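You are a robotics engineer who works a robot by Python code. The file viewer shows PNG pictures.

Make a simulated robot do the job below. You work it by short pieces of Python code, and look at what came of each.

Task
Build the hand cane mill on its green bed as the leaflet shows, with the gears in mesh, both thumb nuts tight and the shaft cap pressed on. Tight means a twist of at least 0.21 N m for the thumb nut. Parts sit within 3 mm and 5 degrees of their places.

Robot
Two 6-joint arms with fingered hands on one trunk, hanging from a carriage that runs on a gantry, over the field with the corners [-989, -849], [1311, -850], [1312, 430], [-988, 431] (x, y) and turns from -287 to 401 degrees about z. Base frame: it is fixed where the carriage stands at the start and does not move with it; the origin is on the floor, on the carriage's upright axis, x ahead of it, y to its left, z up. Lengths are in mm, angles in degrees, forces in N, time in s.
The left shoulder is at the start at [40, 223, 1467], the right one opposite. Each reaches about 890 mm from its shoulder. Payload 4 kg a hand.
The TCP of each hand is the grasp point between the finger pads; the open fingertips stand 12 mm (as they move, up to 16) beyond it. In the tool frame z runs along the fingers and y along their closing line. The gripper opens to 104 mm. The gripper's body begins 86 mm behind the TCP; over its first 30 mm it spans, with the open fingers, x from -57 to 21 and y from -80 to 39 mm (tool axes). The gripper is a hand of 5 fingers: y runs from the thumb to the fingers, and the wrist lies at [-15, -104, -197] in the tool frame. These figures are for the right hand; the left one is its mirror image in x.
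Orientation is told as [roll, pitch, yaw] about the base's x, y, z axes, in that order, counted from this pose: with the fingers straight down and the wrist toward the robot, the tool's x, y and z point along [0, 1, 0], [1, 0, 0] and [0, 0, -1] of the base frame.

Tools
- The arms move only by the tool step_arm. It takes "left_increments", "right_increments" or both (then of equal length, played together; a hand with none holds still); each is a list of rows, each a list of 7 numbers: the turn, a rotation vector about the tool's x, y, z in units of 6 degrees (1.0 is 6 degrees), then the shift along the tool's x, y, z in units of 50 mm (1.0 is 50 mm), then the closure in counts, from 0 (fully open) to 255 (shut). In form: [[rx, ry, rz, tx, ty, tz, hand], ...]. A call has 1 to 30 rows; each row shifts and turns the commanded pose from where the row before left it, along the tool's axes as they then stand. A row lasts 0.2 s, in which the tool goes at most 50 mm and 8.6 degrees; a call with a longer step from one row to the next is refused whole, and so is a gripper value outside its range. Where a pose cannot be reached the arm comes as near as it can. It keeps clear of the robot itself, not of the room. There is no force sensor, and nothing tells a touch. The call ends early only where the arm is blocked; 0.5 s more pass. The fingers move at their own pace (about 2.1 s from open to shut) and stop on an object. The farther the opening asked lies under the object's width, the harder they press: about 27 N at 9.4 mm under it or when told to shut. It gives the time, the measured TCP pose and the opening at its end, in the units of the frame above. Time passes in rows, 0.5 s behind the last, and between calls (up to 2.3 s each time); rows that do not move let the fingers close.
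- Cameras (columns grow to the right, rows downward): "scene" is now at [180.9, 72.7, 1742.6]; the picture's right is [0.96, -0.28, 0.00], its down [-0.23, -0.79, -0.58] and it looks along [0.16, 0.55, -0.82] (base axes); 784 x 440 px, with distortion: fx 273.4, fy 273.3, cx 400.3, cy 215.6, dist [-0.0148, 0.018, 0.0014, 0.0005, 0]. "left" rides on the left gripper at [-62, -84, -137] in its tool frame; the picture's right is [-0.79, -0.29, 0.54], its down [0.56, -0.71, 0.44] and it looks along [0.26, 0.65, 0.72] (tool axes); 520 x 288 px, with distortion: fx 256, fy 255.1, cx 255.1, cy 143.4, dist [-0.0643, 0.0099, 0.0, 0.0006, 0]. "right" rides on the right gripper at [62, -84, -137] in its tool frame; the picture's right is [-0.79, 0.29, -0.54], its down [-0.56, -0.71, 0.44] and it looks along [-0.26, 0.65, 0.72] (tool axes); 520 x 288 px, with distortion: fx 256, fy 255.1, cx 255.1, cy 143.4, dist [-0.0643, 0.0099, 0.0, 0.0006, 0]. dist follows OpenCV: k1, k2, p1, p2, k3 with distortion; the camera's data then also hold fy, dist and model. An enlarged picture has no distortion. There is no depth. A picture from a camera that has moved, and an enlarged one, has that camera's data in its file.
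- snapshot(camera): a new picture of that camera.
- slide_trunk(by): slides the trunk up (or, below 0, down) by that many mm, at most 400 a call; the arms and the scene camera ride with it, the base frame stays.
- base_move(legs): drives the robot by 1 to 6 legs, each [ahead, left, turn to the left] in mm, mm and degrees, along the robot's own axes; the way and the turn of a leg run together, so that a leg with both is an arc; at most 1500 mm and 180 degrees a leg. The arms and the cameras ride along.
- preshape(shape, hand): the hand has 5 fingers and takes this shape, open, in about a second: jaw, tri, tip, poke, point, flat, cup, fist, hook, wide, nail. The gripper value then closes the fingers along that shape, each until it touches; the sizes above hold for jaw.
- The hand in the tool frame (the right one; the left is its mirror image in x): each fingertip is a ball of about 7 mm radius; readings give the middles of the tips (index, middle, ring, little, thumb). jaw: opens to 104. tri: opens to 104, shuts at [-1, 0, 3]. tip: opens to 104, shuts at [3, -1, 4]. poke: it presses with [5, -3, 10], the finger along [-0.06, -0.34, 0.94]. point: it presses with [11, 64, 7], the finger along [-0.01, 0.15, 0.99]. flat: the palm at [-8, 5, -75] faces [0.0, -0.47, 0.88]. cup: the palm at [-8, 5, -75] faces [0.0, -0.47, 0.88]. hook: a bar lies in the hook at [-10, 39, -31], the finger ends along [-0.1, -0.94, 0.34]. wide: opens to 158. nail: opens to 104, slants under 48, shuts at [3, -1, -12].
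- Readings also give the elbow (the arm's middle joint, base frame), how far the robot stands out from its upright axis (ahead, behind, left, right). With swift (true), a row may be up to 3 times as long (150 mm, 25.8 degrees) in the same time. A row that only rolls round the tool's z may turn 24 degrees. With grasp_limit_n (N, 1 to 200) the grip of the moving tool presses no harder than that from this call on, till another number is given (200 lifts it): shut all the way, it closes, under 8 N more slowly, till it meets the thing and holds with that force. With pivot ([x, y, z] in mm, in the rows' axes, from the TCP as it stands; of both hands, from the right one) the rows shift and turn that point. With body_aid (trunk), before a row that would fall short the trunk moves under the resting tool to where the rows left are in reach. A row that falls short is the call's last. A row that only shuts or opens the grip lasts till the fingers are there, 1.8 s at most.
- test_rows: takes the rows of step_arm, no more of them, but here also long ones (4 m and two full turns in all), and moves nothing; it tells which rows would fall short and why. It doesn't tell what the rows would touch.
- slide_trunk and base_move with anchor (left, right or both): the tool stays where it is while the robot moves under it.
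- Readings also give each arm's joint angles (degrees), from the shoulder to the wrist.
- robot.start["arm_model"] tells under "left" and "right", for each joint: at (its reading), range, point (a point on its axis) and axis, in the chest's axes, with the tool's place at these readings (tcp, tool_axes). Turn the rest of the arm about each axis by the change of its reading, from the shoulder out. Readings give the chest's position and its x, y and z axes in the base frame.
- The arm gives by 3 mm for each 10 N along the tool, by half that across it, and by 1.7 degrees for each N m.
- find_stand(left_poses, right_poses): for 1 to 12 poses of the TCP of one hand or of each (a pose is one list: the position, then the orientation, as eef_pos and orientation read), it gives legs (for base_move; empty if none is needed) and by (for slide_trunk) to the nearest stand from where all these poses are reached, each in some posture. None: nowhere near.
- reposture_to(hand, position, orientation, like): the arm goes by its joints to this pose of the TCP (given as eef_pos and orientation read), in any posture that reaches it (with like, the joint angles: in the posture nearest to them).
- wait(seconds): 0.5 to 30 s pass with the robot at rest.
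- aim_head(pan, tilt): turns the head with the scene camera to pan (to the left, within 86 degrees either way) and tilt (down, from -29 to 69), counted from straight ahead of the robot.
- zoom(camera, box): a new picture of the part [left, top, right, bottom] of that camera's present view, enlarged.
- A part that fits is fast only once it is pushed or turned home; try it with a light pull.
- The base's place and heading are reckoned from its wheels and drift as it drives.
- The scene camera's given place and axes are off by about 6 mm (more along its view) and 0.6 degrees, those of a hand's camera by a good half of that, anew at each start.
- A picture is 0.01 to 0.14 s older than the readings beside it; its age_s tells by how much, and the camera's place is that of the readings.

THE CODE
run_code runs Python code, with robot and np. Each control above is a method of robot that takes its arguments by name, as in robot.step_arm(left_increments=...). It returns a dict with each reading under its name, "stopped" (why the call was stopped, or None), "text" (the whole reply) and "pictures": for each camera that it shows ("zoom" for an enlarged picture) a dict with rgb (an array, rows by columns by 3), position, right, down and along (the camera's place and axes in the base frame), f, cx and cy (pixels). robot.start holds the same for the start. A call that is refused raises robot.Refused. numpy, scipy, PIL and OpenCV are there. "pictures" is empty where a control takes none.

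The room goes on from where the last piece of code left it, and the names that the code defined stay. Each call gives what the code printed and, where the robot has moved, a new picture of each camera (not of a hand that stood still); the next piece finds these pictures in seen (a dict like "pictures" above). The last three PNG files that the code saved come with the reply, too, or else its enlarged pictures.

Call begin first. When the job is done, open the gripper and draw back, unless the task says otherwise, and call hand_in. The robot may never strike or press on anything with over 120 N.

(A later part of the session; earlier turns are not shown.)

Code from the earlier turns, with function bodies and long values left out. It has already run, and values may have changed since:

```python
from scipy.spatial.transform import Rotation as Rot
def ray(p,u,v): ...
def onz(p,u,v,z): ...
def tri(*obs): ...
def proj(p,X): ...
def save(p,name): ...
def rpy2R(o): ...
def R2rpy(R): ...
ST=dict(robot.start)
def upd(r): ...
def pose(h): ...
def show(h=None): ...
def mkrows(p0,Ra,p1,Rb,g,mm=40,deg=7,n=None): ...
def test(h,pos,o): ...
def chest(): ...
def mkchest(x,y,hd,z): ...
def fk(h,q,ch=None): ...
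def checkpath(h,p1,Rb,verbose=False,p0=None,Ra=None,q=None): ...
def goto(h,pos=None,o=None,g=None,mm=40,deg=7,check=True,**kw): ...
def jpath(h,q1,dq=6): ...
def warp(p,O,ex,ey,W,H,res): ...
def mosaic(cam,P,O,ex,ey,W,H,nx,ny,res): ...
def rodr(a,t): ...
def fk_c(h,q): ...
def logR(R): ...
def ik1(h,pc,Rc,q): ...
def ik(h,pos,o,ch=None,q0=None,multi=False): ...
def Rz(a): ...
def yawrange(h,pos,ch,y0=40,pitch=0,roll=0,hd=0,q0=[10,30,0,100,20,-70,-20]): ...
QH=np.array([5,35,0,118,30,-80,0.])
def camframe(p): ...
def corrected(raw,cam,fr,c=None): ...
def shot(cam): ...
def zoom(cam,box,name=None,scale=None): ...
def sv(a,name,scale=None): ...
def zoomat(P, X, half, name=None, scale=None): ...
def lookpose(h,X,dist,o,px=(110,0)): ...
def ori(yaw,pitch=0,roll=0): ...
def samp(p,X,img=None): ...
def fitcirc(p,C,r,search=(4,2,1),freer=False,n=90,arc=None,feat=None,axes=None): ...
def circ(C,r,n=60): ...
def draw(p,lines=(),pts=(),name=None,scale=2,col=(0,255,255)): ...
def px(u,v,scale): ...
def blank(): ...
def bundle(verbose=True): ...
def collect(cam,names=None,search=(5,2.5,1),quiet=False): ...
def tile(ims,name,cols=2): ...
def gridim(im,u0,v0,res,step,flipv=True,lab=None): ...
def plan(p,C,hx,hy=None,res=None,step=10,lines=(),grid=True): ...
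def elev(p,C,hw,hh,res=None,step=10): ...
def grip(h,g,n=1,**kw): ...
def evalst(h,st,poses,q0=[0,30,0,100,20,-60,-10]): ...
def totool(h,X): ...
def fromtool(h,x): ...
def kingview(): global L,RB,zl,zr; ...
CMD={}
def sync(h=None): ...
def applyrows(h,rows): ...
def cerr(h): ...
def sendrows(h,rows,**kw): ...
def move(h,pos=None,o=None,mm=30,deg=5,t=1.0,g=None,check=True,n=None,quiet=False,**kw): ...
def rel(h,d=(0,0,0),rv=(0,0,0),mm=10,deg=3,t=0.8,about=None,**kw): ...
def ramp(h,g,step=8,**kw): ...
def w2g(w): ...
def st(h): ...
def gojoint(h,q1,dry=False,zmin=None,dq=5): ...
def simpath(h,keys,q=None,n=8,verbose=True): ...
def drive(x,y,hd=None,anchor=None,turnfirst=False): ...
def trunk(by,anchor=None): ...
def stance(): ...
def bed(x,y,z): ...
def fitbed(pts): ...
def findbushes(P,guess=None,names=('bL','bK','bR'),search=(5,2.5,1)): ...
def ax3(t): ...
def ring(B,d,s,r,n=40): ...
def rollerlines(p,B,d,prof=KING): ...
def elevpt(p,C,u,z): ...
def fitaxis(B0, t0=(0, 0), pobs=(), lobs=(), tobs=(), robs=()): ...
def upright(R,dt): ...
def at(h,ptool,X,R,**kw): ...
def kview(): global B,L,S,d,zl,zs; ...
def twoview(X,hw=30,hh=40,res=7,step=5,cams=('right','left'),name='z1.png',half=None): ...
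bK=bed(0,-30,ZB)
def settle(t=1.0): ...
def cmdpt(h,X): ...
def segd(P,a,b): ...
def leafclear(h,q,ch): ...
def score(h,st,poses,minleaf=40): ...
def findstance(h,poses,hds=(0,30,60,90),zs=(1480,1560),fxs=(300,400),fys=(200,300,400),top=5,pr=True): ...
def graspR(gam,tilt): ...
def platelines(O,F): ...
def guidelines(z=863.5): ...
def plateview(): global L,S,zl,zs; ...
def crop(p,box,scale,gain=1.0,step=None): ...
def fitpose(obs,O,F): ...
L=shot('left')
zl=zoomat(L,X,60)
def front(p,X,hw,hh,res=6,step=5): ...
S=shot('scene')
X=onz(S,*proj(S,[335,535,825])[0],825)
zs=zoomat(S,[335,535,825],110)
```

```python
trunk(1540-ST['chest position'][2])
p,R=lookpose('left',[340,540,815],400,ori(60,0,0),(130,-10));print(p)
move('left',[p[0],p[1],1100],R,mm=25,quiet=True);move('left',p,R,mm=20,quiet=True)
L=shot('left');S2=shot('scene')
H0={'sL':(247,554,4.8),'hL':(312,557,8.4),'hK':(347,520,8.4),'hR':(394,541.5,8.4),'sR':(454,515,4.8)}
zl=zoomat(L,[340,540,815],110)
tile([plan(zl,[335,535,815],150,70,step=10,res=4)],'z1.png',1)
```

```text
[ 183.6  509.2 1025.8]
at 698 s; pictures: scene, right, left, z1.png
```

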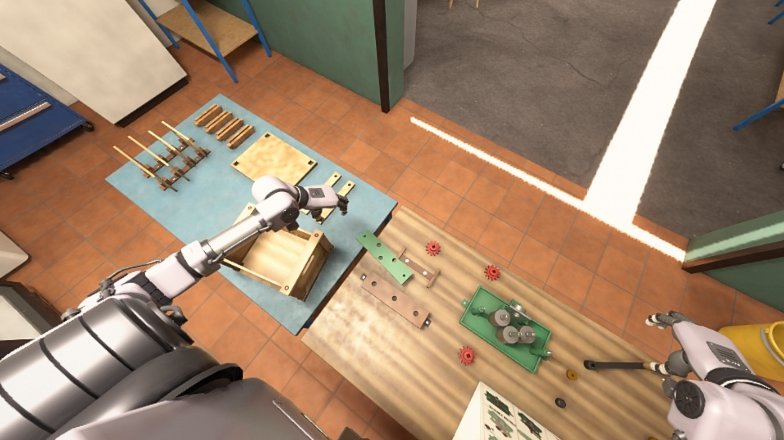

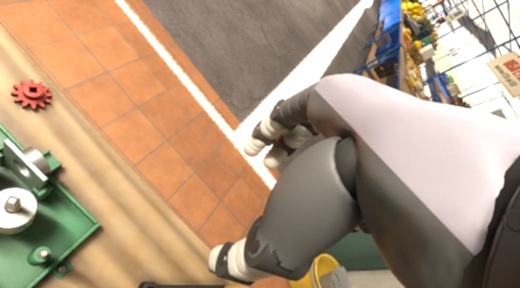

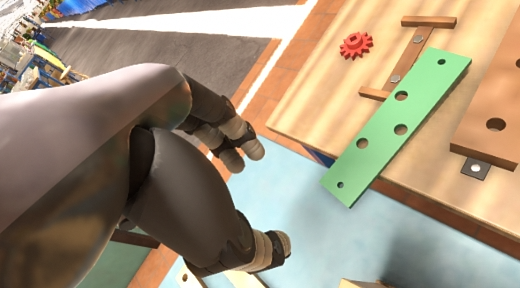

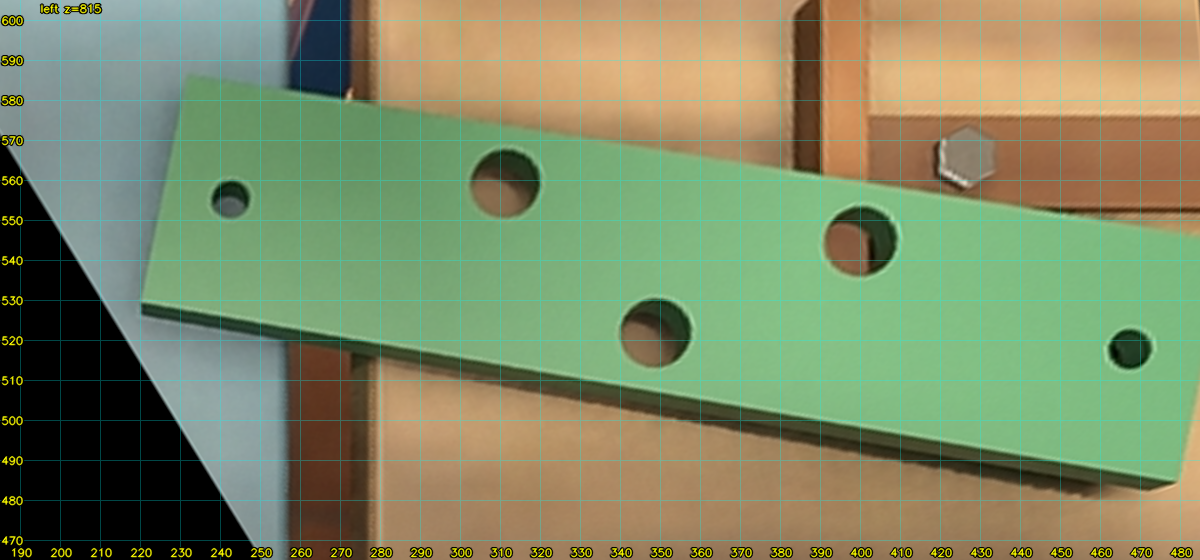

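```python
A_={'sL':(247,554),'hL':(312,557),'hK':(347,520),'hR':(394,541.5),'sR':(454.2,515),'c1':(236.5,585.3),'c2':(225.8,529.3),'c3':(465.5,483)}
B_={'sL':(242.5,555.3),'hL':(311,559.3),'hK':(348.7,522),'hR':(400,545),'sR':(467,518),'c1':(231.5,586.7),'c2':(220,529.6),'c3':(479,484.7)}
T={}
for k in A_:
    T[k],e=tri((zs,*proj(zs,[*A_[k],825])[0]),(zl,*proj(zl,[*B_[k],815])[0]));print(k,T[k],e)
ex=(T['sR']-T['sL']);print('studs',np.linalg.norm(ex));ex/=np.linalg.norm(ex)
Pm=np.array(list(T.values()));nz=np.linalg.svd(Pm-Pm.mean(0))[2][2];nz*=np.sign(nz[2]);ey=np.cross(nz,ex);ey/=np.linalg.norm(ey);nz=np.cross(ex,ey)
Fpl=np.array([ex,ey,nz]).T;Opl=(T['sL']+T['sR'])/2
print(Opl,Rot.from_matrix(Fpl).as_euler('xyz',degrees=True))
for k in T: print(k,Fpl.T@(T[k]-Opl))
# posts, seen by the scene and right cameras
RB=shot('right');S2=shot('scene')
za=zoomat(S2,bed(-108,-15,930),30);zb=zoomat(S2,bed(108,-15,930),30)
tile([plan(za,bed(-108,-15,915),20,step=5,res=10),plan(zb,bed(108,-15,915),20,step=5,res=10)],'z1.png')
```

```text
sL [243.1 556.8 811.4] [0.1 0.1]
hL [310.3 558.5 817.1] [0.1 0.1]
hK [346.2 520.5 820.4] [0.3 0.3]
hR [394.  541.3 824.8] [0.2 0.2]
sR [454.8 513.6 830.3] [0.5 0.5]
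c1 [232.1 588.8 810.7] [0.2 0.2]
c2 [220.5 532.3 807.8] [0.1 0.1]
c3 [466.  481.7 830.6] [0.5 0.5]
studs 216.9272820221063
[348.9 535.2 820.8] [  2.4  -5.  -11.5]
sL [-108.5   -0.     0. ]
hL [-42.7  15.1  -0.7]
hK [  0.2 -15.    0.2]
hR [43.2 15.  -0.4]
sR [108.5  -0.    0. ]
c1 [-125.6   29.2   -0.4]
c2 [-125.9  -28.6   -1. ]
c3 [125.8 -29.    0. ]
at 698 s; pictures: z1.png
```

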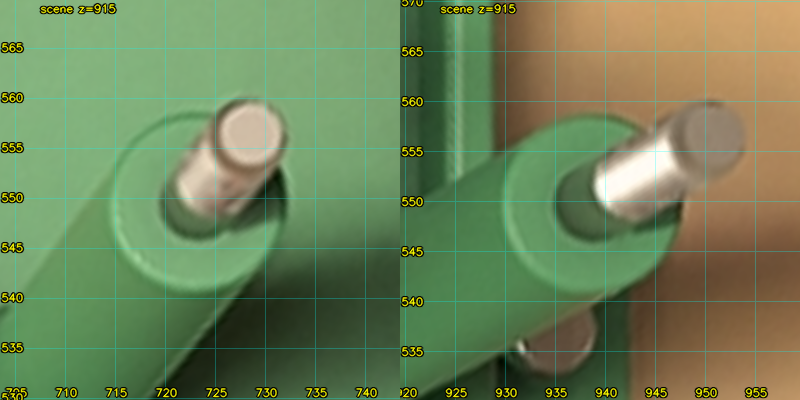

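```python
def toplines(O,F,bottom=False):
    ol=np.array([[-126,-29,0],[126,-29,0],[126,29,0],[-126,29,0],[-126,-29,0.]])
    ls=[ol]+[circ([x,y,0],r) for x,y,r in[(-108.2,0,4.7),(108.2,0,4.7),(-42.7,15,8.4),(42.7,15,8.4),(0,-15,8.4)]]
    if bottom: ls.append(ol+[0,0,-8])
    return [O+l@F.T for l in ls]
Rg=Fpl@ori(90);Pg=Opl+Fpl@[0,0,-5.5]-Rg@[0.5,0,3.5];print(Pg)
move('left',Pg+[0,0,150],Rg,mm=20,quiet=True);grip('left',w2g(80),2);move('left',Pg+[0,0,40],Rg,mm=12,quiet=True);st('left')
L=shot('left');zl=zoomat(L,Opl+ex*40,75);draw(zl,toplines(Opl,Fpl,True),name='z1.png',scale=2)
print(totool('left',Opl));
```

```text
[349.6 535.1 818.9]
left [347.8, 534.9, 859.3] [-5.0, -2.4, 78.6] w 79.4 err [-1.8 -0.2  0.4] [ 0.  -0.  -0.1] tips [[-10.6, 47.9, 4.4], [9.4, 46.8, 4.0], [0.4, -48.8, 3.5]]
[ 2.3 -1.1 38.4]
at 706 s; pictures: scene, left, z1.png
```

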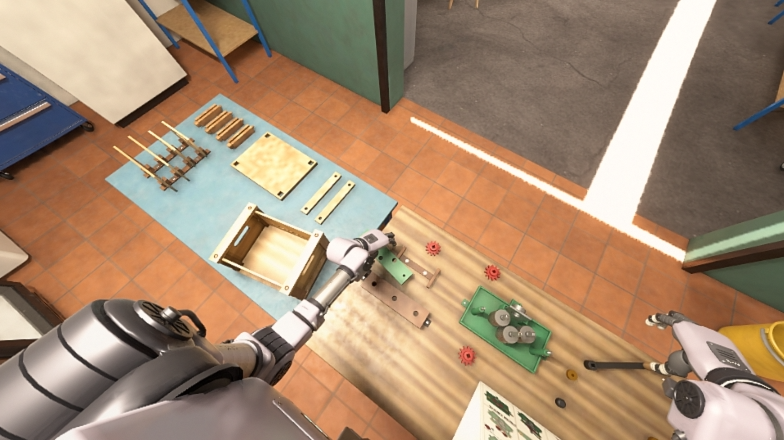

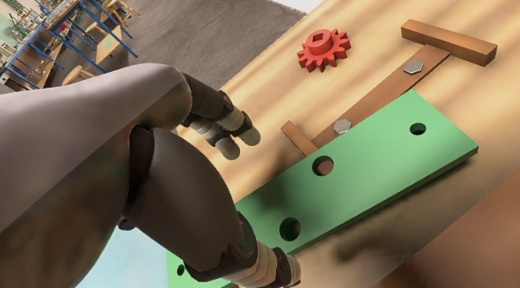

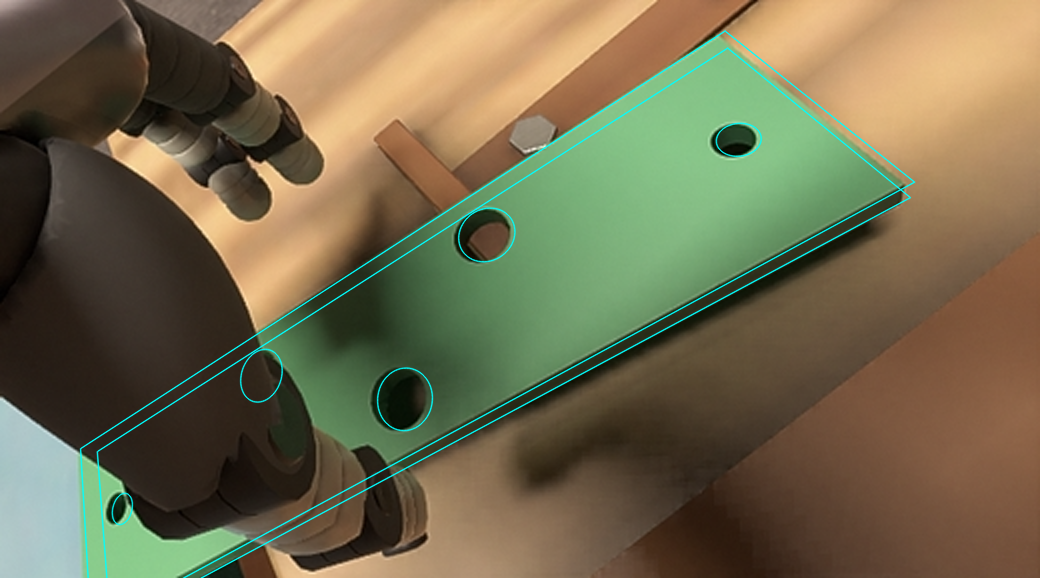

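```python
Pg=Pg+[0.5,0,0]
move('left',Pg,Rg,mm=5,quiet=True);st('left')
ramp('left',w2g(64),10);ramp('left',w2g(52),4);st('left');grip('left',255,4,grasp_limit_n=200);settle(.5);st('left')
L1=shot('left');z1=zoomat(L1,Opl+ex*45,70)
rel('left',[0,0,25],mm=4,quiet=True);st('left');settle(1)
L2=shot('left');z2=zoomat(L2,Opl+ex*45+[0,0,25],70);tile([z1['rgb'],z2['rgb']],'z1.png')
```

```text
left [348.6, 534.2, 820.1] [-5.0, -2.4, 78.6] w 79.4 err [-1.5 -0.9  1.2] [ 0.  -0.  -0.1] tips [[-10.6, 47.9, 4.4], [9.4, 46.8, 4.0], [0.4, -48.8, 3.5]]
left [348.8, 534.7, 820.2] [-5.0, -2.4, 78.6] w 54.0 err [-1.3 -0.4  1.3] [ 0.  -0.  -0.1] tips [[-9.1, 35.3, 4.4], [10.2, 35.2, 4.3], [-0.2, -33.9, 2.9]]
left [349.0, 534.6, 820.1] [-5.0, -2.4, 78.6] w 47.0 err [-1.1 -0.5  1.2] [ 0.  -0.  -0.1] tips [[-9.5, 33.5, 4.1], [10.2, 34.1, 3.9], [1.0, -32.1, 3.3]]
left [349.2, 534.5, 845.8] [-5.0, -2.4, 78.6] w 45.8 err [-0.9 -0.6  1.9] [ 0.  -0.  -0.1] tips [[-9.1, 33.4, 3.6], [10.2, 34.1, 3.9], [1.0, -32.1, 3.3]]
at 719 s; pictures: scene, left, z1.png
```

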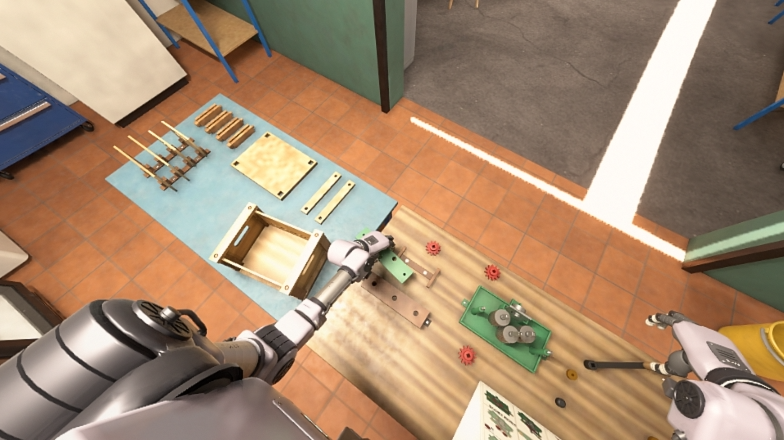

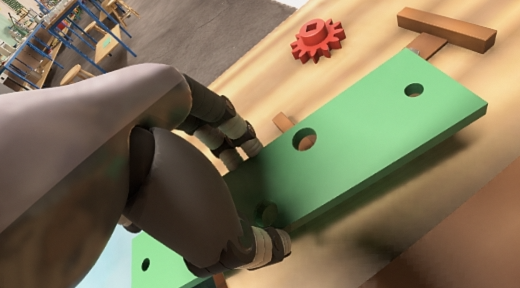

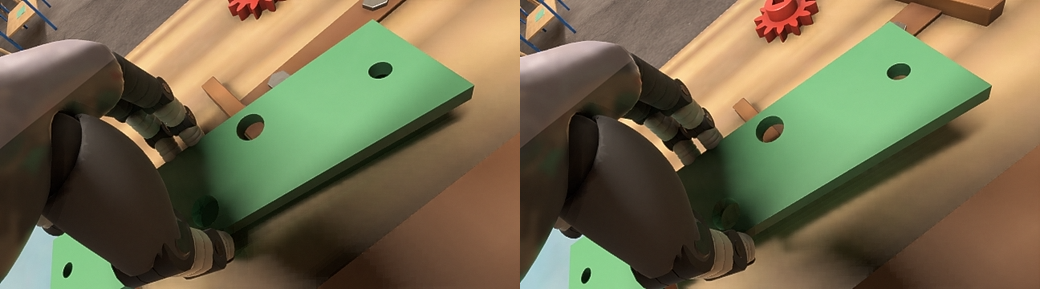

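```python
move('left',[360,520,900],ori(90),mm=8,deg=2,quiet=True);move('left',[350,510,970],ori(90),mm=10,quiet=True)
trunk(90);st('left')
assert ST['left_eef_pos'][2]>1035
drive(1070,175,90);st('left')
S=shot('scene');L=shot('left')
Ot=np.array([0.5,0,-1.]);Ft=ori(90).T.copy()
zl=zoom('left',[100,0,520,288]);draw(zl,toplines(fromtool('left',Ot),pose('left')[1]@Ft),name='z1.png',scale=2.2)
```

```text
left [350.1, 510.5, 1057.7] [-0.3, -0.3, 90.0] w 45.8 err [0. 0. 0.] [0. 0. 0.] tips [[-9.3, 33.9, 4.1], [10.3, 33.8, 4.3], [0.0, -33.1, 3.8]]
base [1058.8, 165.4, 89.5] chest [1060.7, 170.3, 1627.7]
left [824.8, 548.4, 1058.3] [0.1, 0.2, 90.0] w 46.0 err [0. 0. 0.] [0. 0. 0.] tips [[-9.3, 33.9, 4.1], [9.8, 32.8, 4.4], [0.0, -33.1, 3.8]]
at 732 s; pictures: scene, right, left, z1.png
```

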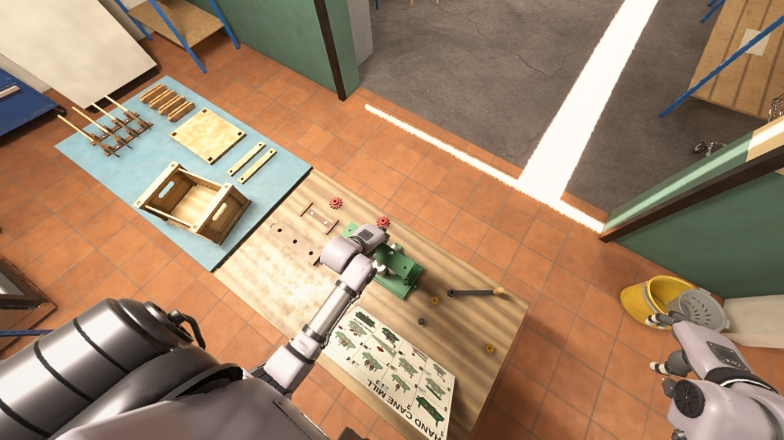

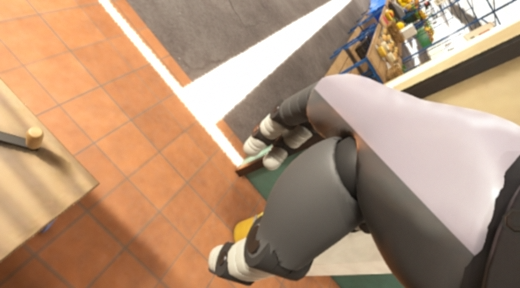

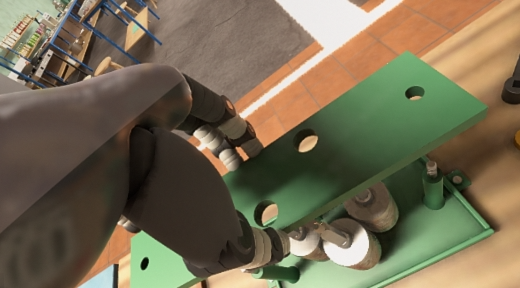

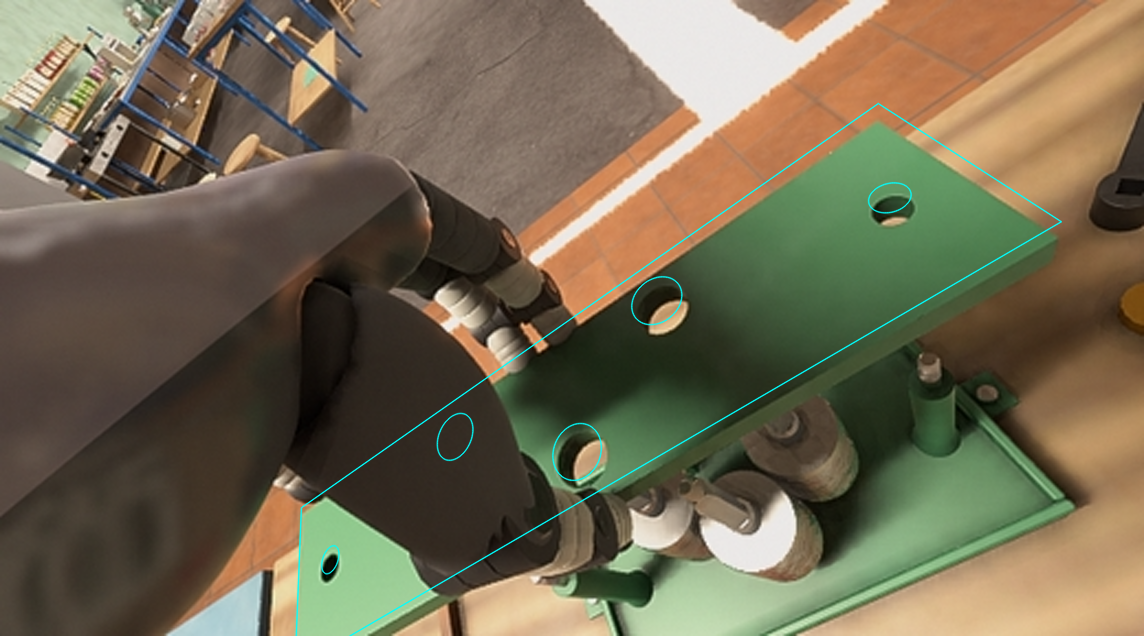

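```python
HM={'sL':(-108.2,0,4.7),'hK':(0,-15,8.4),'hR':(42.7,15,8.4),'sR':(108.2,0,4.7)}
def fit_top(L,O,F,S=None):
    # edge-based refinement of the top plate pose in zooms of the left camera
    pics=[zoomat(L,O+F@[x,y,0],22) for x,y,r in HM.values()]
    for it,s in enumerate([(3,1.5),(1.2,.7)]):
        obs=[]
        for zq,(x,y,r) in zip(pics,HM.values()):
            c=fitcirc(zq,O+F@[x,y,0],r,search=s,axes=(F[:,0],F[:,1]))
            if it: print(round(c[2],2),end=' ')
            obs.append((zq,(x,y,0),proj(zq,c[0])[0]))
        O,F=fitpose(obs,O,F)
    return O,F,pics
O0=fromtool('left',Ot+[0,0,4]);F0_=pose('left')[1]@Ft
obs=[(zl,m,px(*uv,2.2)) for m,uv in[((-108.2,0,0),(329,567)),((0,-15,0),(582,457)),((42.7,15,0),(663,309)),((108.2,0,0),(893,209)),((126,29,0),(875,120)),((126,-29,0),(1058,239))]]
O,F=fitpose(obs,O0,F0_)
O,F,pics=fit_top(L,O,F)
print(O,Rot.from_matrix(F).as_euler('xyz',degrees=True),totool('left',O))
zs=zoomat(S,O,110)
tile([draw(p_,toplines(O,F),scale=1) for p_ in pics],'z2.png');draw(zs,toplines(O,F),name='z1.png',scale=1.4)
```

```text
res max 1.16 shift [-0.  -1.5  1.2] rot [0.5 1.7 0.8]
res max 0.1 shift [-0.3 -0.7  0.5] rot [-1.6 -0.7 -0.3]
1.0 0.9 0.78 0.98 res max 0.09 shift [ 0.  0. -0.] rot [-0.4  0.   0. ]
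[ 824.   546.2 1056.9] [-1.7  1.2  0.5] [ 0.8 -2.2  1.4]
at 732 s; pictures: z2.png, z1.png
```

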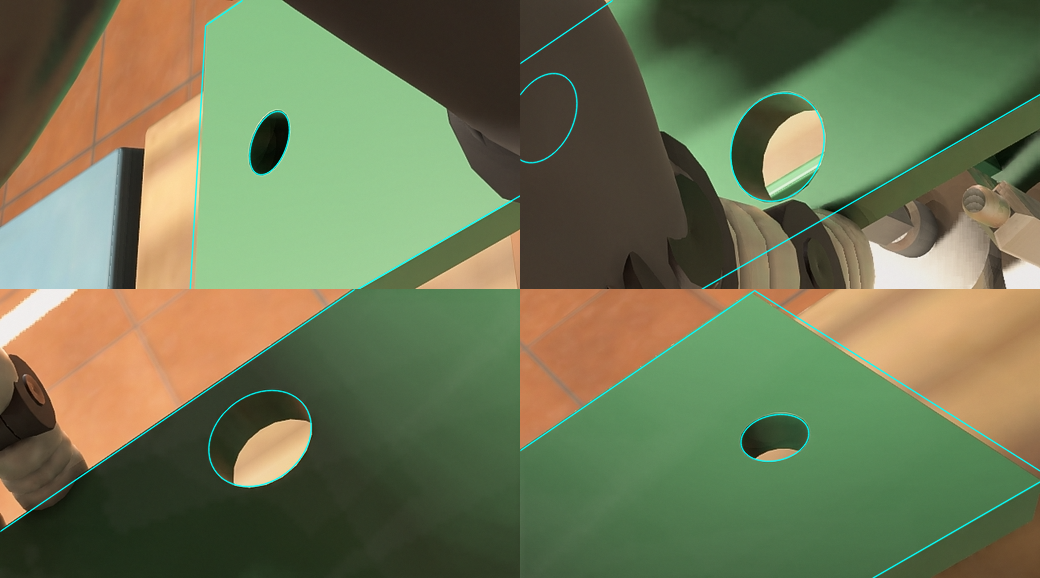

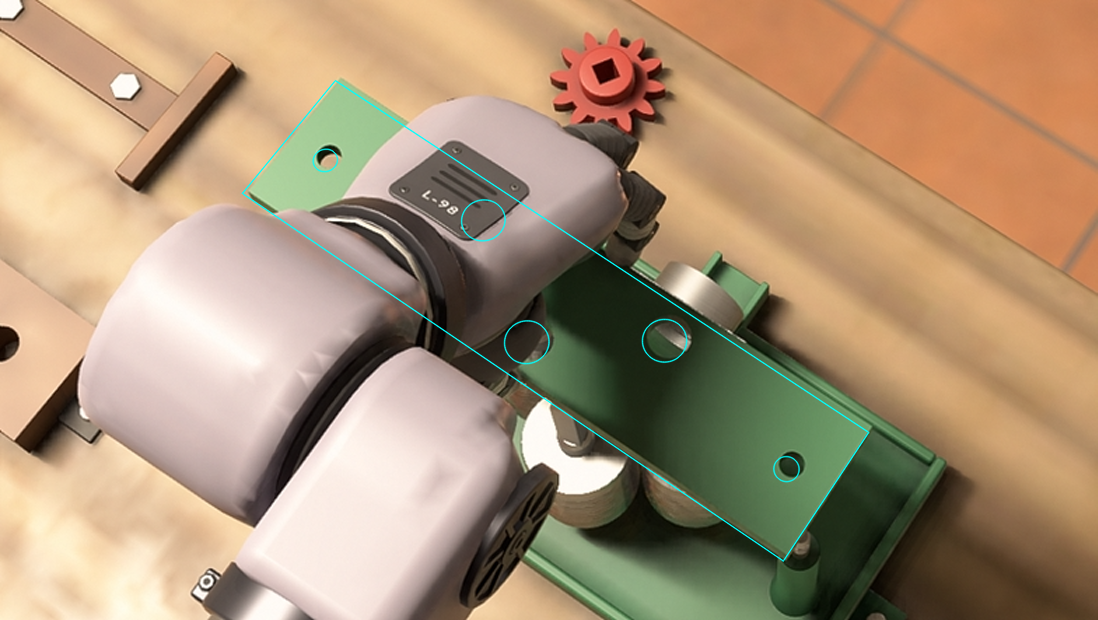

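```python
Ot=totool('left',O);Ft=pose('left')[1].T@F
zq=zoomat(S,bK+[0,0,72],30);ck=fitcirc(zq,[*bK[:2],906],24,search=(3,1.5,.8));print('king in scene',ck)
zq=zoomat(L,bK+[0,0,72],35);ck=fitcirc(zq,[*bK[:2],906],24,search=(3,1.5,.8));print('king in left',ck)
Rp=Ft.T.copy()
at('left',Ot,bed(-0.3,-16,1006),Rp,mm=8,deg=1,quiet=True,t=0.8)
L=shot('left');O,F,pics=fit_top(L,fromtool('left',Ot),pose('left')[1]@Ft);print(O,Rot.from_matrix(F).as_euler('xyz',degrees=True),totool('left',O))
S=shot('scene');zs=zoomat(S,O+[40,0,-30],70)
def studlines():
    return [circ(bed(x,y,z),r) for x,y,z,r in[(108,-15,939,3),(108,-15,915,9),(-108,-15,915,9),(0,-30,989,3),(0,-30,906,24),(42.7,0,906,24),(42.7,0,950,4)]]
zl=zoomat(L,O+[50,-10,-20],70);draw(zl,studlines()+toplines(O,F),name='z2.png',scale=2);draw(zs,studlines()+toplines(O,F),name='z1.png',scale=1.4)
```

```text
king in scene (array([831.6, 535.4, 906. ]), 24, 0.4888888888888889)
king in left (array([831.1, 533.9, 906. ]), 24, 0.7111111111111111)
res max 1.31 shift [-0.8 -0.1  0.6] rot [-4.5 -0.9  0.5]
0.57 0.56 0.48 0.77 res max 1.0 shift [ 0.2 -0.1  0.1] rot [0.2 0.4 0.2]
[ 829.9  548.4 1006.3] [-4.4 -0.6  0.9] [ 1.3 -2.4  0.7]
at 735 s; pictures: scene, left, z2.png, z1.png
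```

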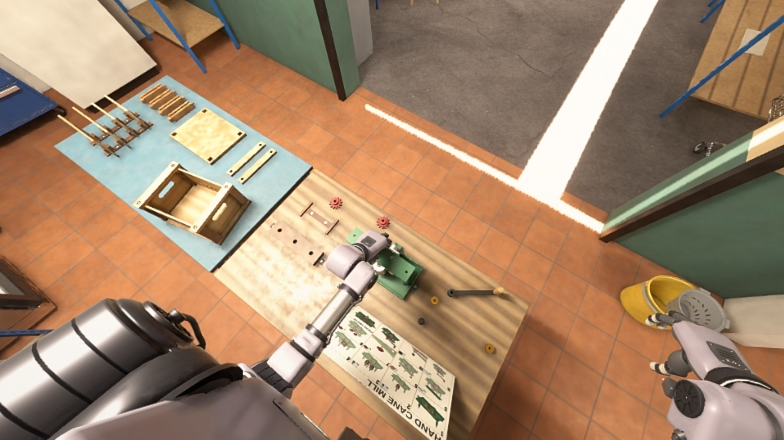

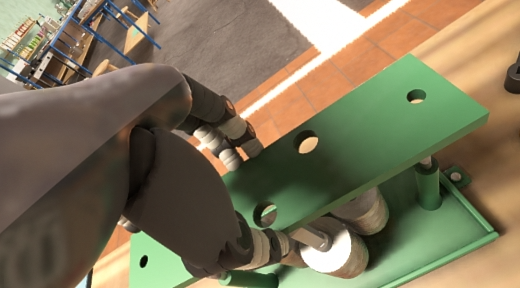

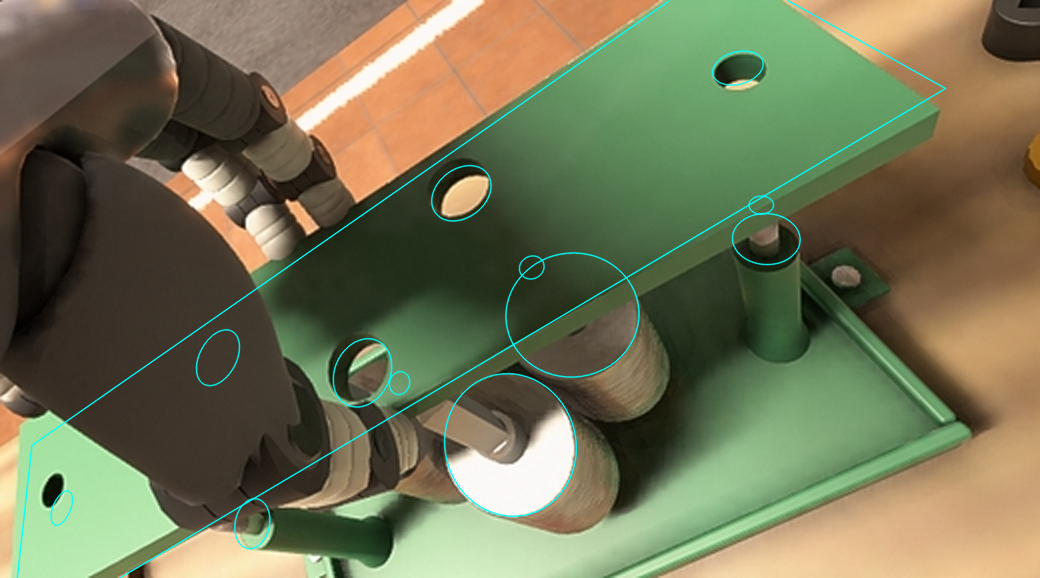

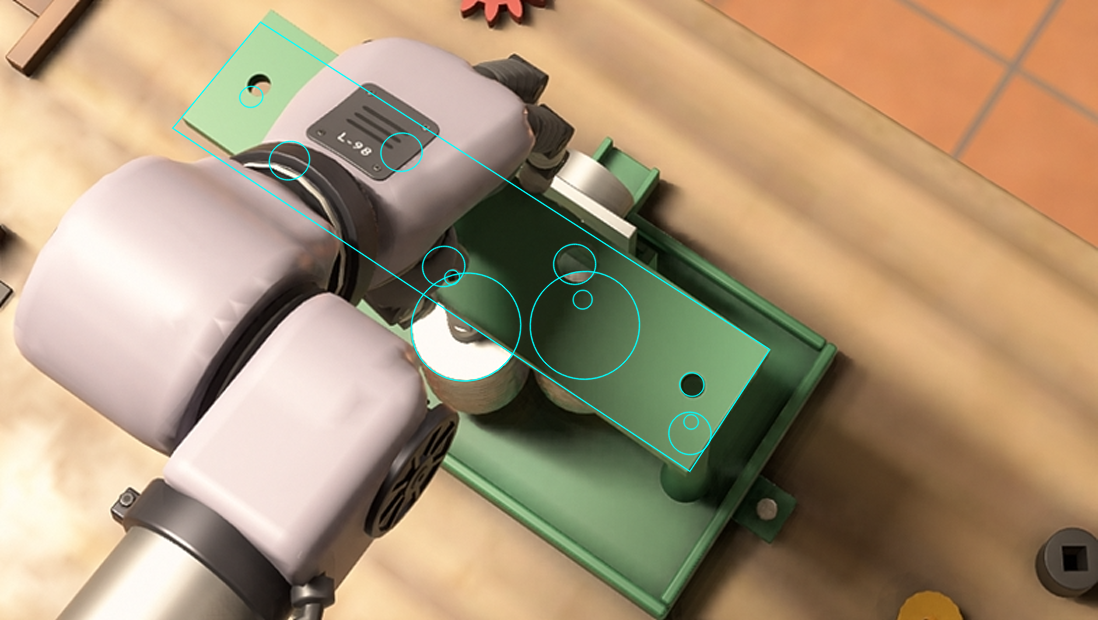

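```python
obs=[(zl,m,px(*uv,2)) for m,uv in[((-108.2,0,0),(52,490)),((0,-15,0),(358,371)),((42.7,15,0),(460,188)),((108.2,0,0),(739,71)),((126,-29,0),(939,106))]]
O,F=fitpose(obs,O,F);O,F,pics=fit_top(L,O,F);print(O,Rot.from_matrix(F).as_euler('xyz',degrees=True),totool('left',O))
for k in('sL','sR'):
    x,y,r=HM[k];c=fitcirc(zs,O+F@[x,y,0],r,search=(2.5,1.2));print(k,'scene',c[0],'model',O+F@[x,y,0],c[2])
st('left')
draw(zl,studlines()+toplines(O,F),name='z2.png',scale=2)
```

```text
res max 1.37 shift [-0.2  2.1  0.7] rot [ 4.3  1.3 -1.3]
res max 0.16 shift [-0.1 -0.2  0.5] rot [-0.1 -0.4 -0.3]
1.0 0.78 0.74 0.99 res max 0.11 shift [ 0. -0.  0.] rot [ 0.2  0.  -0. ]
[ 829.7  550.3 1007.5] [ 0.1  0.3 -0.7] [ 1.5 -0.5 -0.5]
sL scene [ 722.2  552.1 1008.1] model [ 721.5  551.6 1008.1] 0.6111111111111112
sR scene [ 938.6  550.  1006.9] model [ 937.9  549.  1006.9] 1.0
left [831.2, 550.8, 1007.1] [-1.2, -1.4, 89.7] w 45.9 err [-0.7 -0.3 -0.4] [-0.1 -0.1  0.2] tips [[-9.3, 33.9, 4.1], [9.9, 34.0, 3.6], [0.8, -33.1, 2.4]]
at 735 s; pictures: z2.png
```

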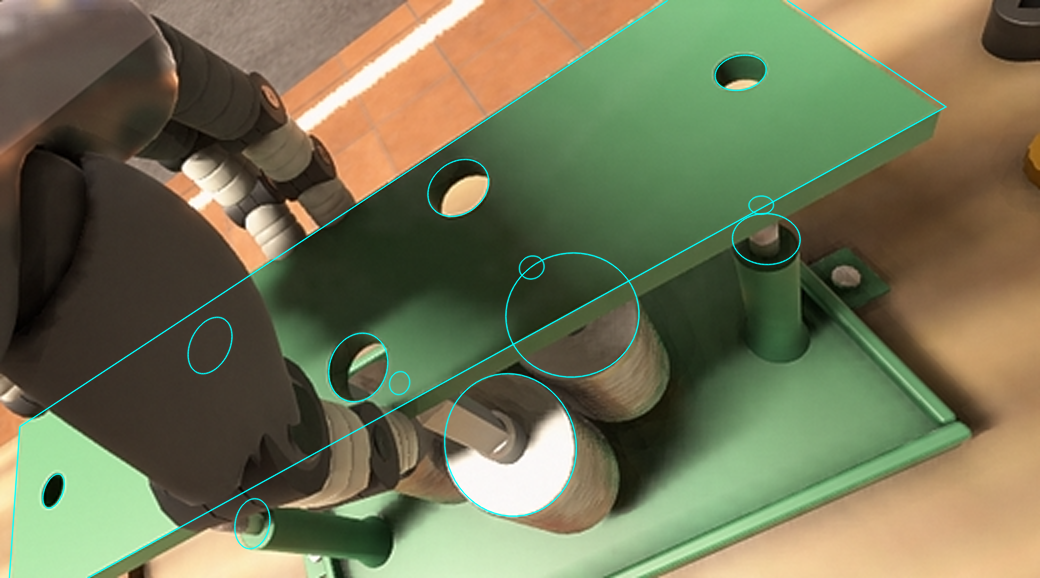

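```python
Ot=totool('left',O);Ft=pose('left')[1].T@F
rel('left',[1.1,-1.0,0],rv=[-0.1,-0.3,0.7],about=CMD['left'][0],t=0,quiet=True);rel('left',[0,0,-43],mm=5,quiet=True)
def topcheck(zsz=70):
    global L,S,O,F,Ot,Ft,zl,zs
    L=shot('left');O,F,pics=fit_top(L,fromtool('left',Ot),pose('left')[1]@Ft);print(O,Rot.from_matrix(F).as_euler('xyz',degrees=True),totool('left',O))
    S=shot('scene');zs=zoomat(S,O+[0,0,-10],zsz*1.3)
    for k in('sL','sR'):
        x,y,r=HM[k];c=fitcirc(zoomat(S,O+F@[x,y,0],20),O+F@[x,y,0],r,search=(2.5,1.2));print(k,'scene',c[0],round(c[2],2))
    zl=zoomat(L,O+[45,-10,-10],zsz);draw(zl,studlines()+toplines(O,F),name='z2.png',scale=2);sv(zs['rgb'],'z1.png',1.4);st('left')
topcheck()
```

```text
res max 0.1 shift [ 2.  -0.3 -0.6] rot [0.5 0.7 0.6]
1.0 0.54 0.87 0.98 res max 0.12 shift [-0.  0.  0.] rot [-0.1 -0.   0. ]
[831.5 547.8 964.8] [0.6 1.  0.5] [-0.5 -0.8  0.2]
sL scene [723.5 547.8 966.7] 0.56
sR scene [939.9 550.2 962.9] 1.0
left [831.0, 548.6, 965.0] [-1.2, -1.5, 90.3] w 45.8 err [-2.  -1.5  0.5] [0.1 0.2 0.1] tips [[-9.0, 33.7, 3.6], [10.1, 33.0, 4.0], [-0.3, -32.8, 3.3]]
at 739 s; pictures: scene, left, z2.png, z1.png
```

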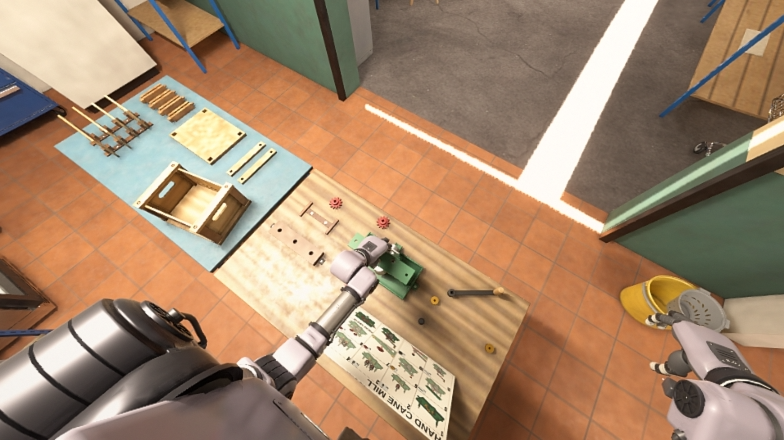

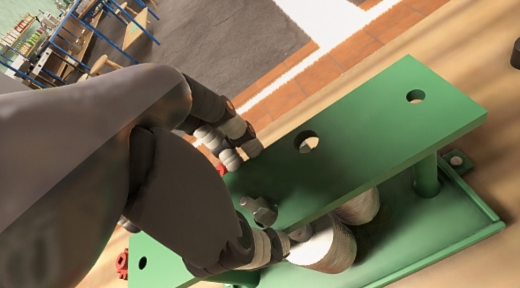

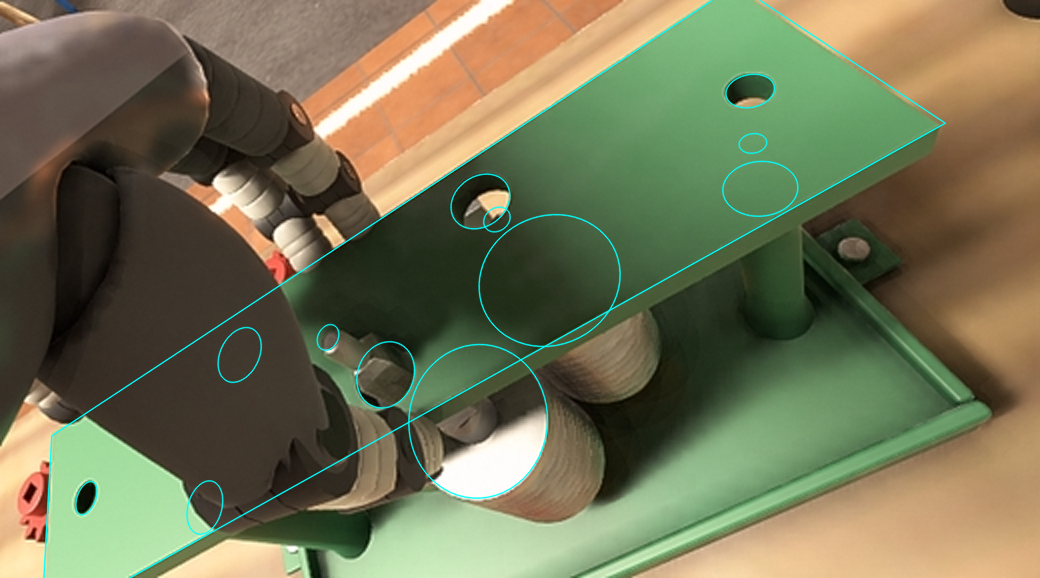

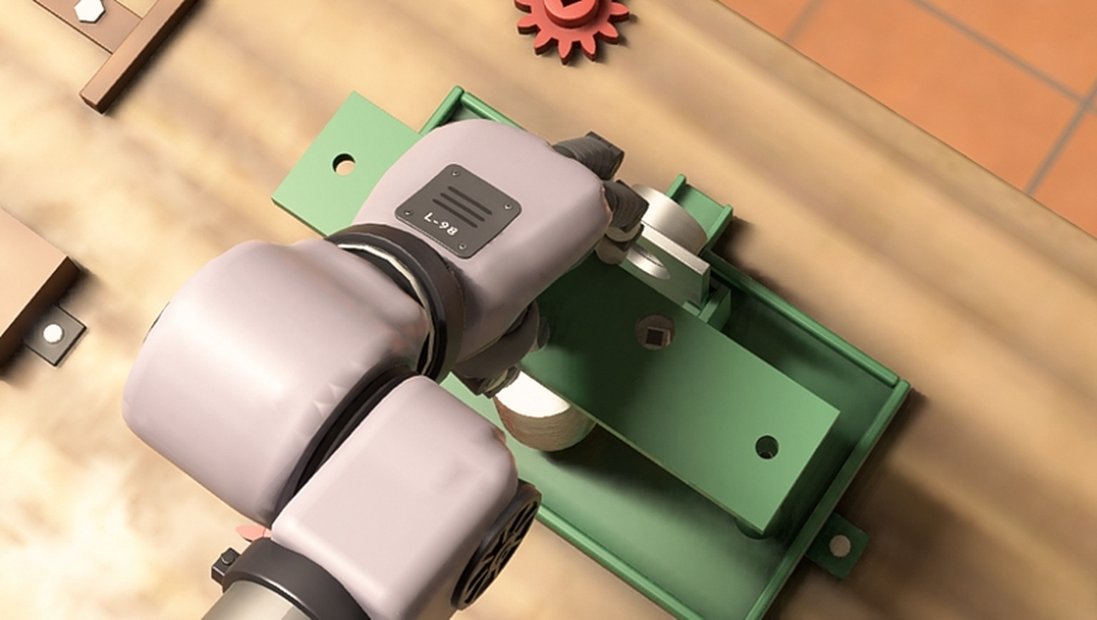

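```python
Ot=totool('left',O);Ft=pose('left')[1].T@F
rel('left',[-0.3,0.8,0],rv=[-0.4,-0.8,-0.5],about=CMD['left'][0],t=0,quiet=True);rel('left',[0,0,-14],mm=2.5,quiet=True)
topcheck()
za=zoomat(S,O+F@[108,0,0],14);zb=zoomat(S,O+F@[-108,0,0],14)
tile([plan(zb,O+F@[-108,0,0],14,step=2,res=14),plan(za,O+F@[108,0,0],14,step=2,res=14)],'z1.png')
```

```text
res max 0.11 shift [-0.1  1.6 -0.8] rot [0.4 0.1 0. ]
1.0 0.57 0.94 0.98 res max 0.13 shift [-0. -0. -0.] rot [0. 0. 0.]
[831.8 549.5 949.2] [ 0.6 -0.  -0.2] [-0.3  0.7  1. ]
sL scene [723.6 549.8 949.2] 0.76
sR scene [940.4 549.7 949.2] 1.0
left [831.5, 548.8, 950.2] [-2.3, -1.1, 89.6] w 45.8 err [-1.2 -2.1 -0.3] [ 0.1 -0.1 -0.1] tips [[-9.0, 33.7, 3.6], [10.1, 33.0, 4.0], [-0.3, -32.8, 3.3]]
at 742 s; pictures: scene, left, z2.png, z1.png
```

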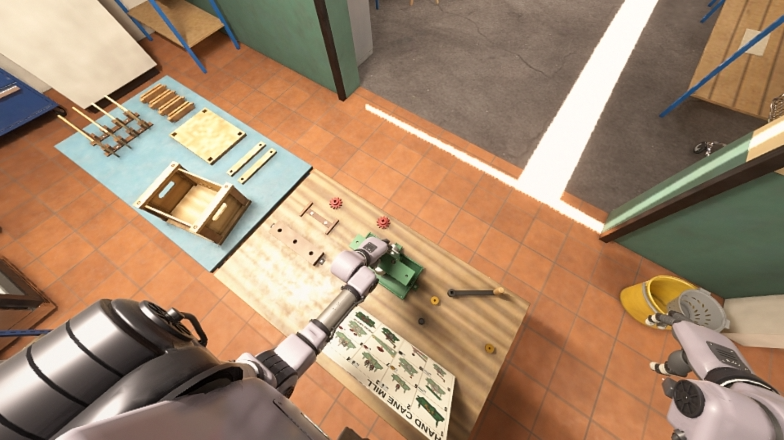

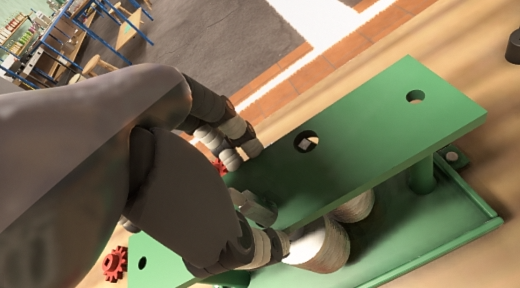

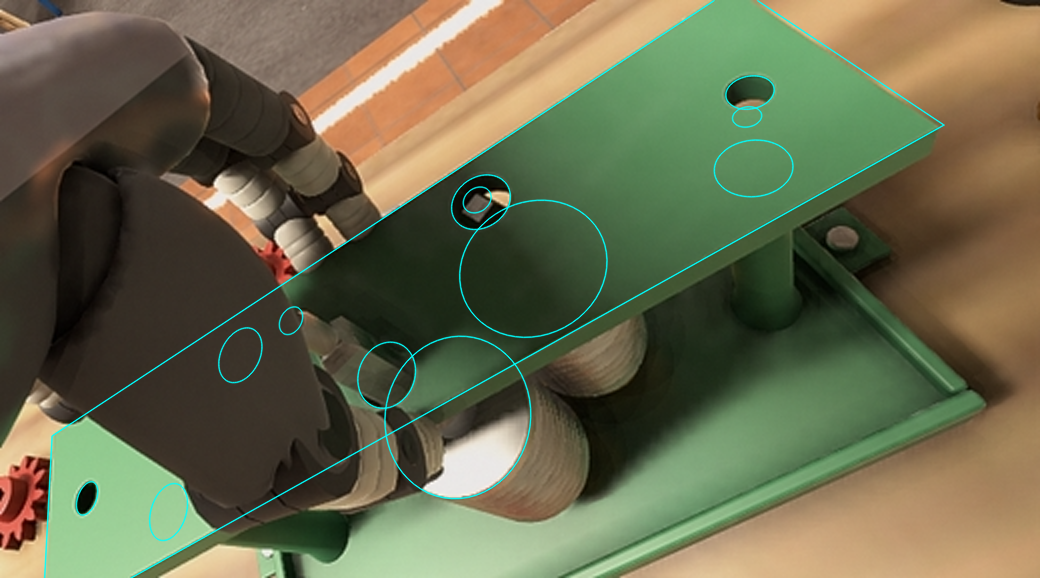

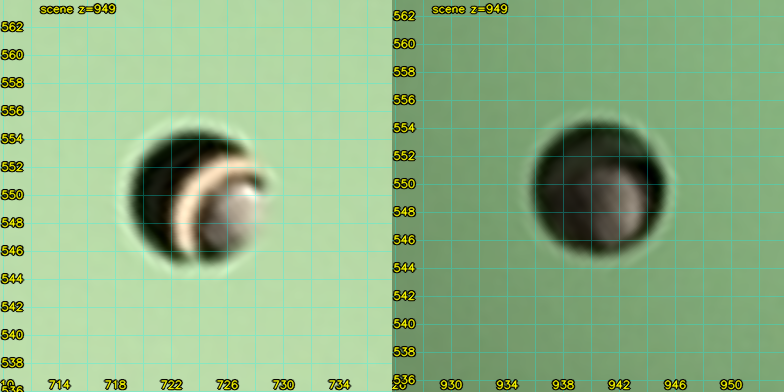

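```python
Ot=totool('left',O);Ft=pose('left')[1].T@F
rel('left',[0,0.3,-22],mm=2,quiet=True)
topcheck()
```

```text
res max 0.07 shift [-0.9 -2.4  0.5] rot [-0.3 -0.  -0.1]
0.58 0.61 0.59 0.58 res max 0.06 shift [-0.   0.1 -0.1] rot [-0.  0.  0.]
[830.2 549.8 928.6] [ 0.3 -0.  -0.4] [ 0.6 -1.7  0.5]
sL scene [723.4 550.6 928.6] 0.72
sR scene [939.1 550.1 928.6] 0.5
left [830.8, 551.4, 929.1] [-2.3, -1.1, 89.5] w 45.8 err [-1.9  0.2  0.6] [ 0.1 -0.1 -0.2] tips [[-9.0, 33.7, 3.6], [10.1, 33.0, 4.0], [-0.3, -32.8, 3.3]]
at 746 s; pictures: scene, left, z2.png, z1.png
```

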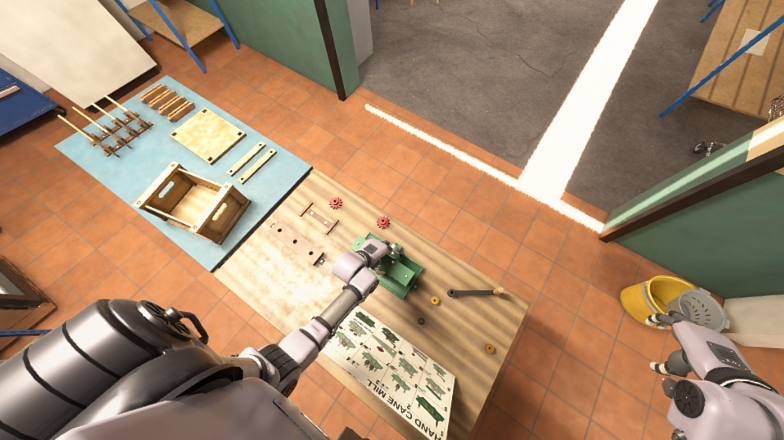

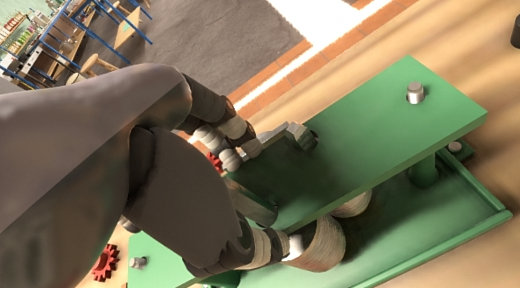

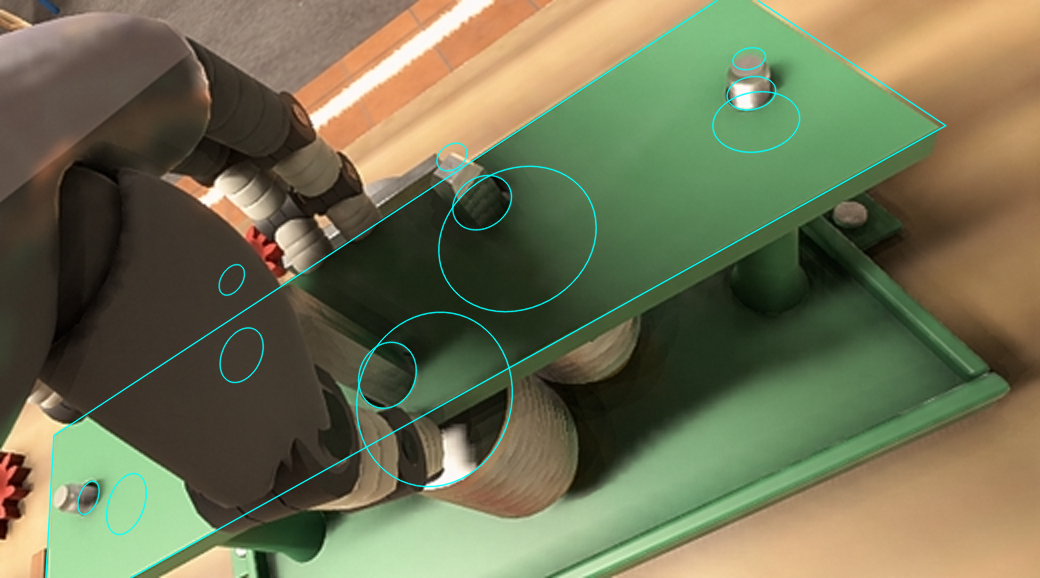

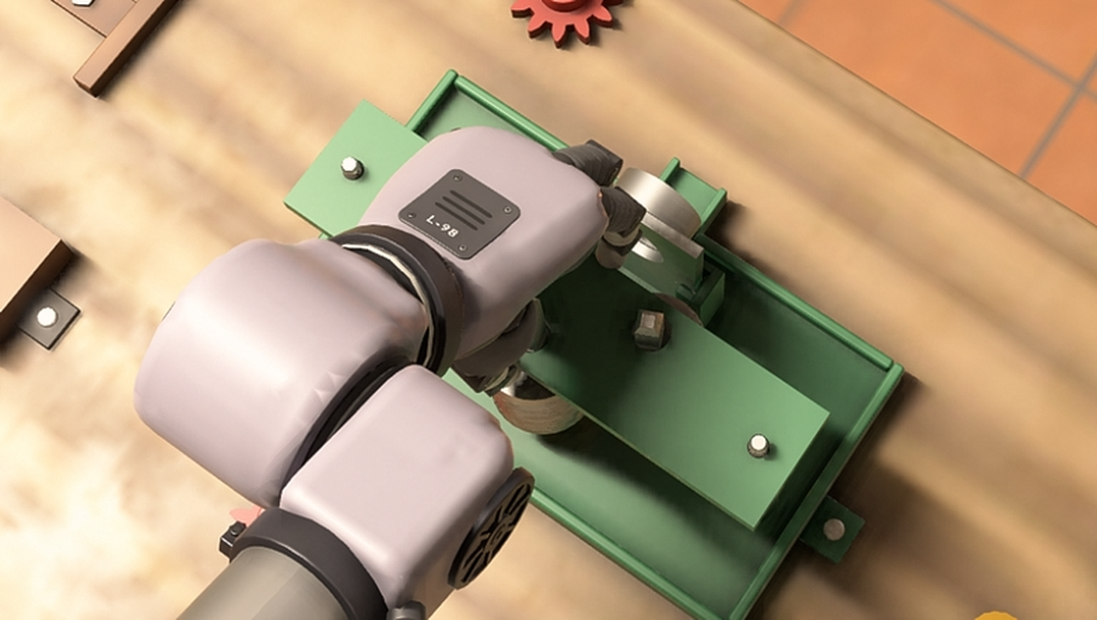

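```python
rel('left',[0,0,-4],mm=2,quiet=True,t=0);ramp('left',w2g(74),14);rel('left',[0,0,120],mm=10,quiet=True)
move('left',[720,480,1060],ori(70),mm=20,quiet=True)
s=ik('right',[1150,660,1010],ori(180,-38,0),q0=[10,10,0,90,70,-80,-60]);print(s['mg'],s['sv'])
trunk(1570-ST['chest position'][2],anchor='left')
s=ik('right',[1150,660,1010],ori(180,-38,0),q0=[10,10,0,90,70,-80,-60]);print(s['mg'],s['sv'])
gojoint('right',s['q'],zmin=960)
L=shot('left');RB=shot('right')
X=bed(108,-15,920);zr=zoomat(RB,X,30);X2=bed(0,-15,930);zr2=zoomat(RB,X2,70)
zl=zoomat(L,bed(0,-15,921),110,'z2.png',2)
tile([elev(zr,X,30,27,res=9,step=5),zr2['rgb']],'z1.png')
```

```text
27.2 3
26.5 20
at 766 s; pictures: scene, right, left, z2.png, z1.png
```

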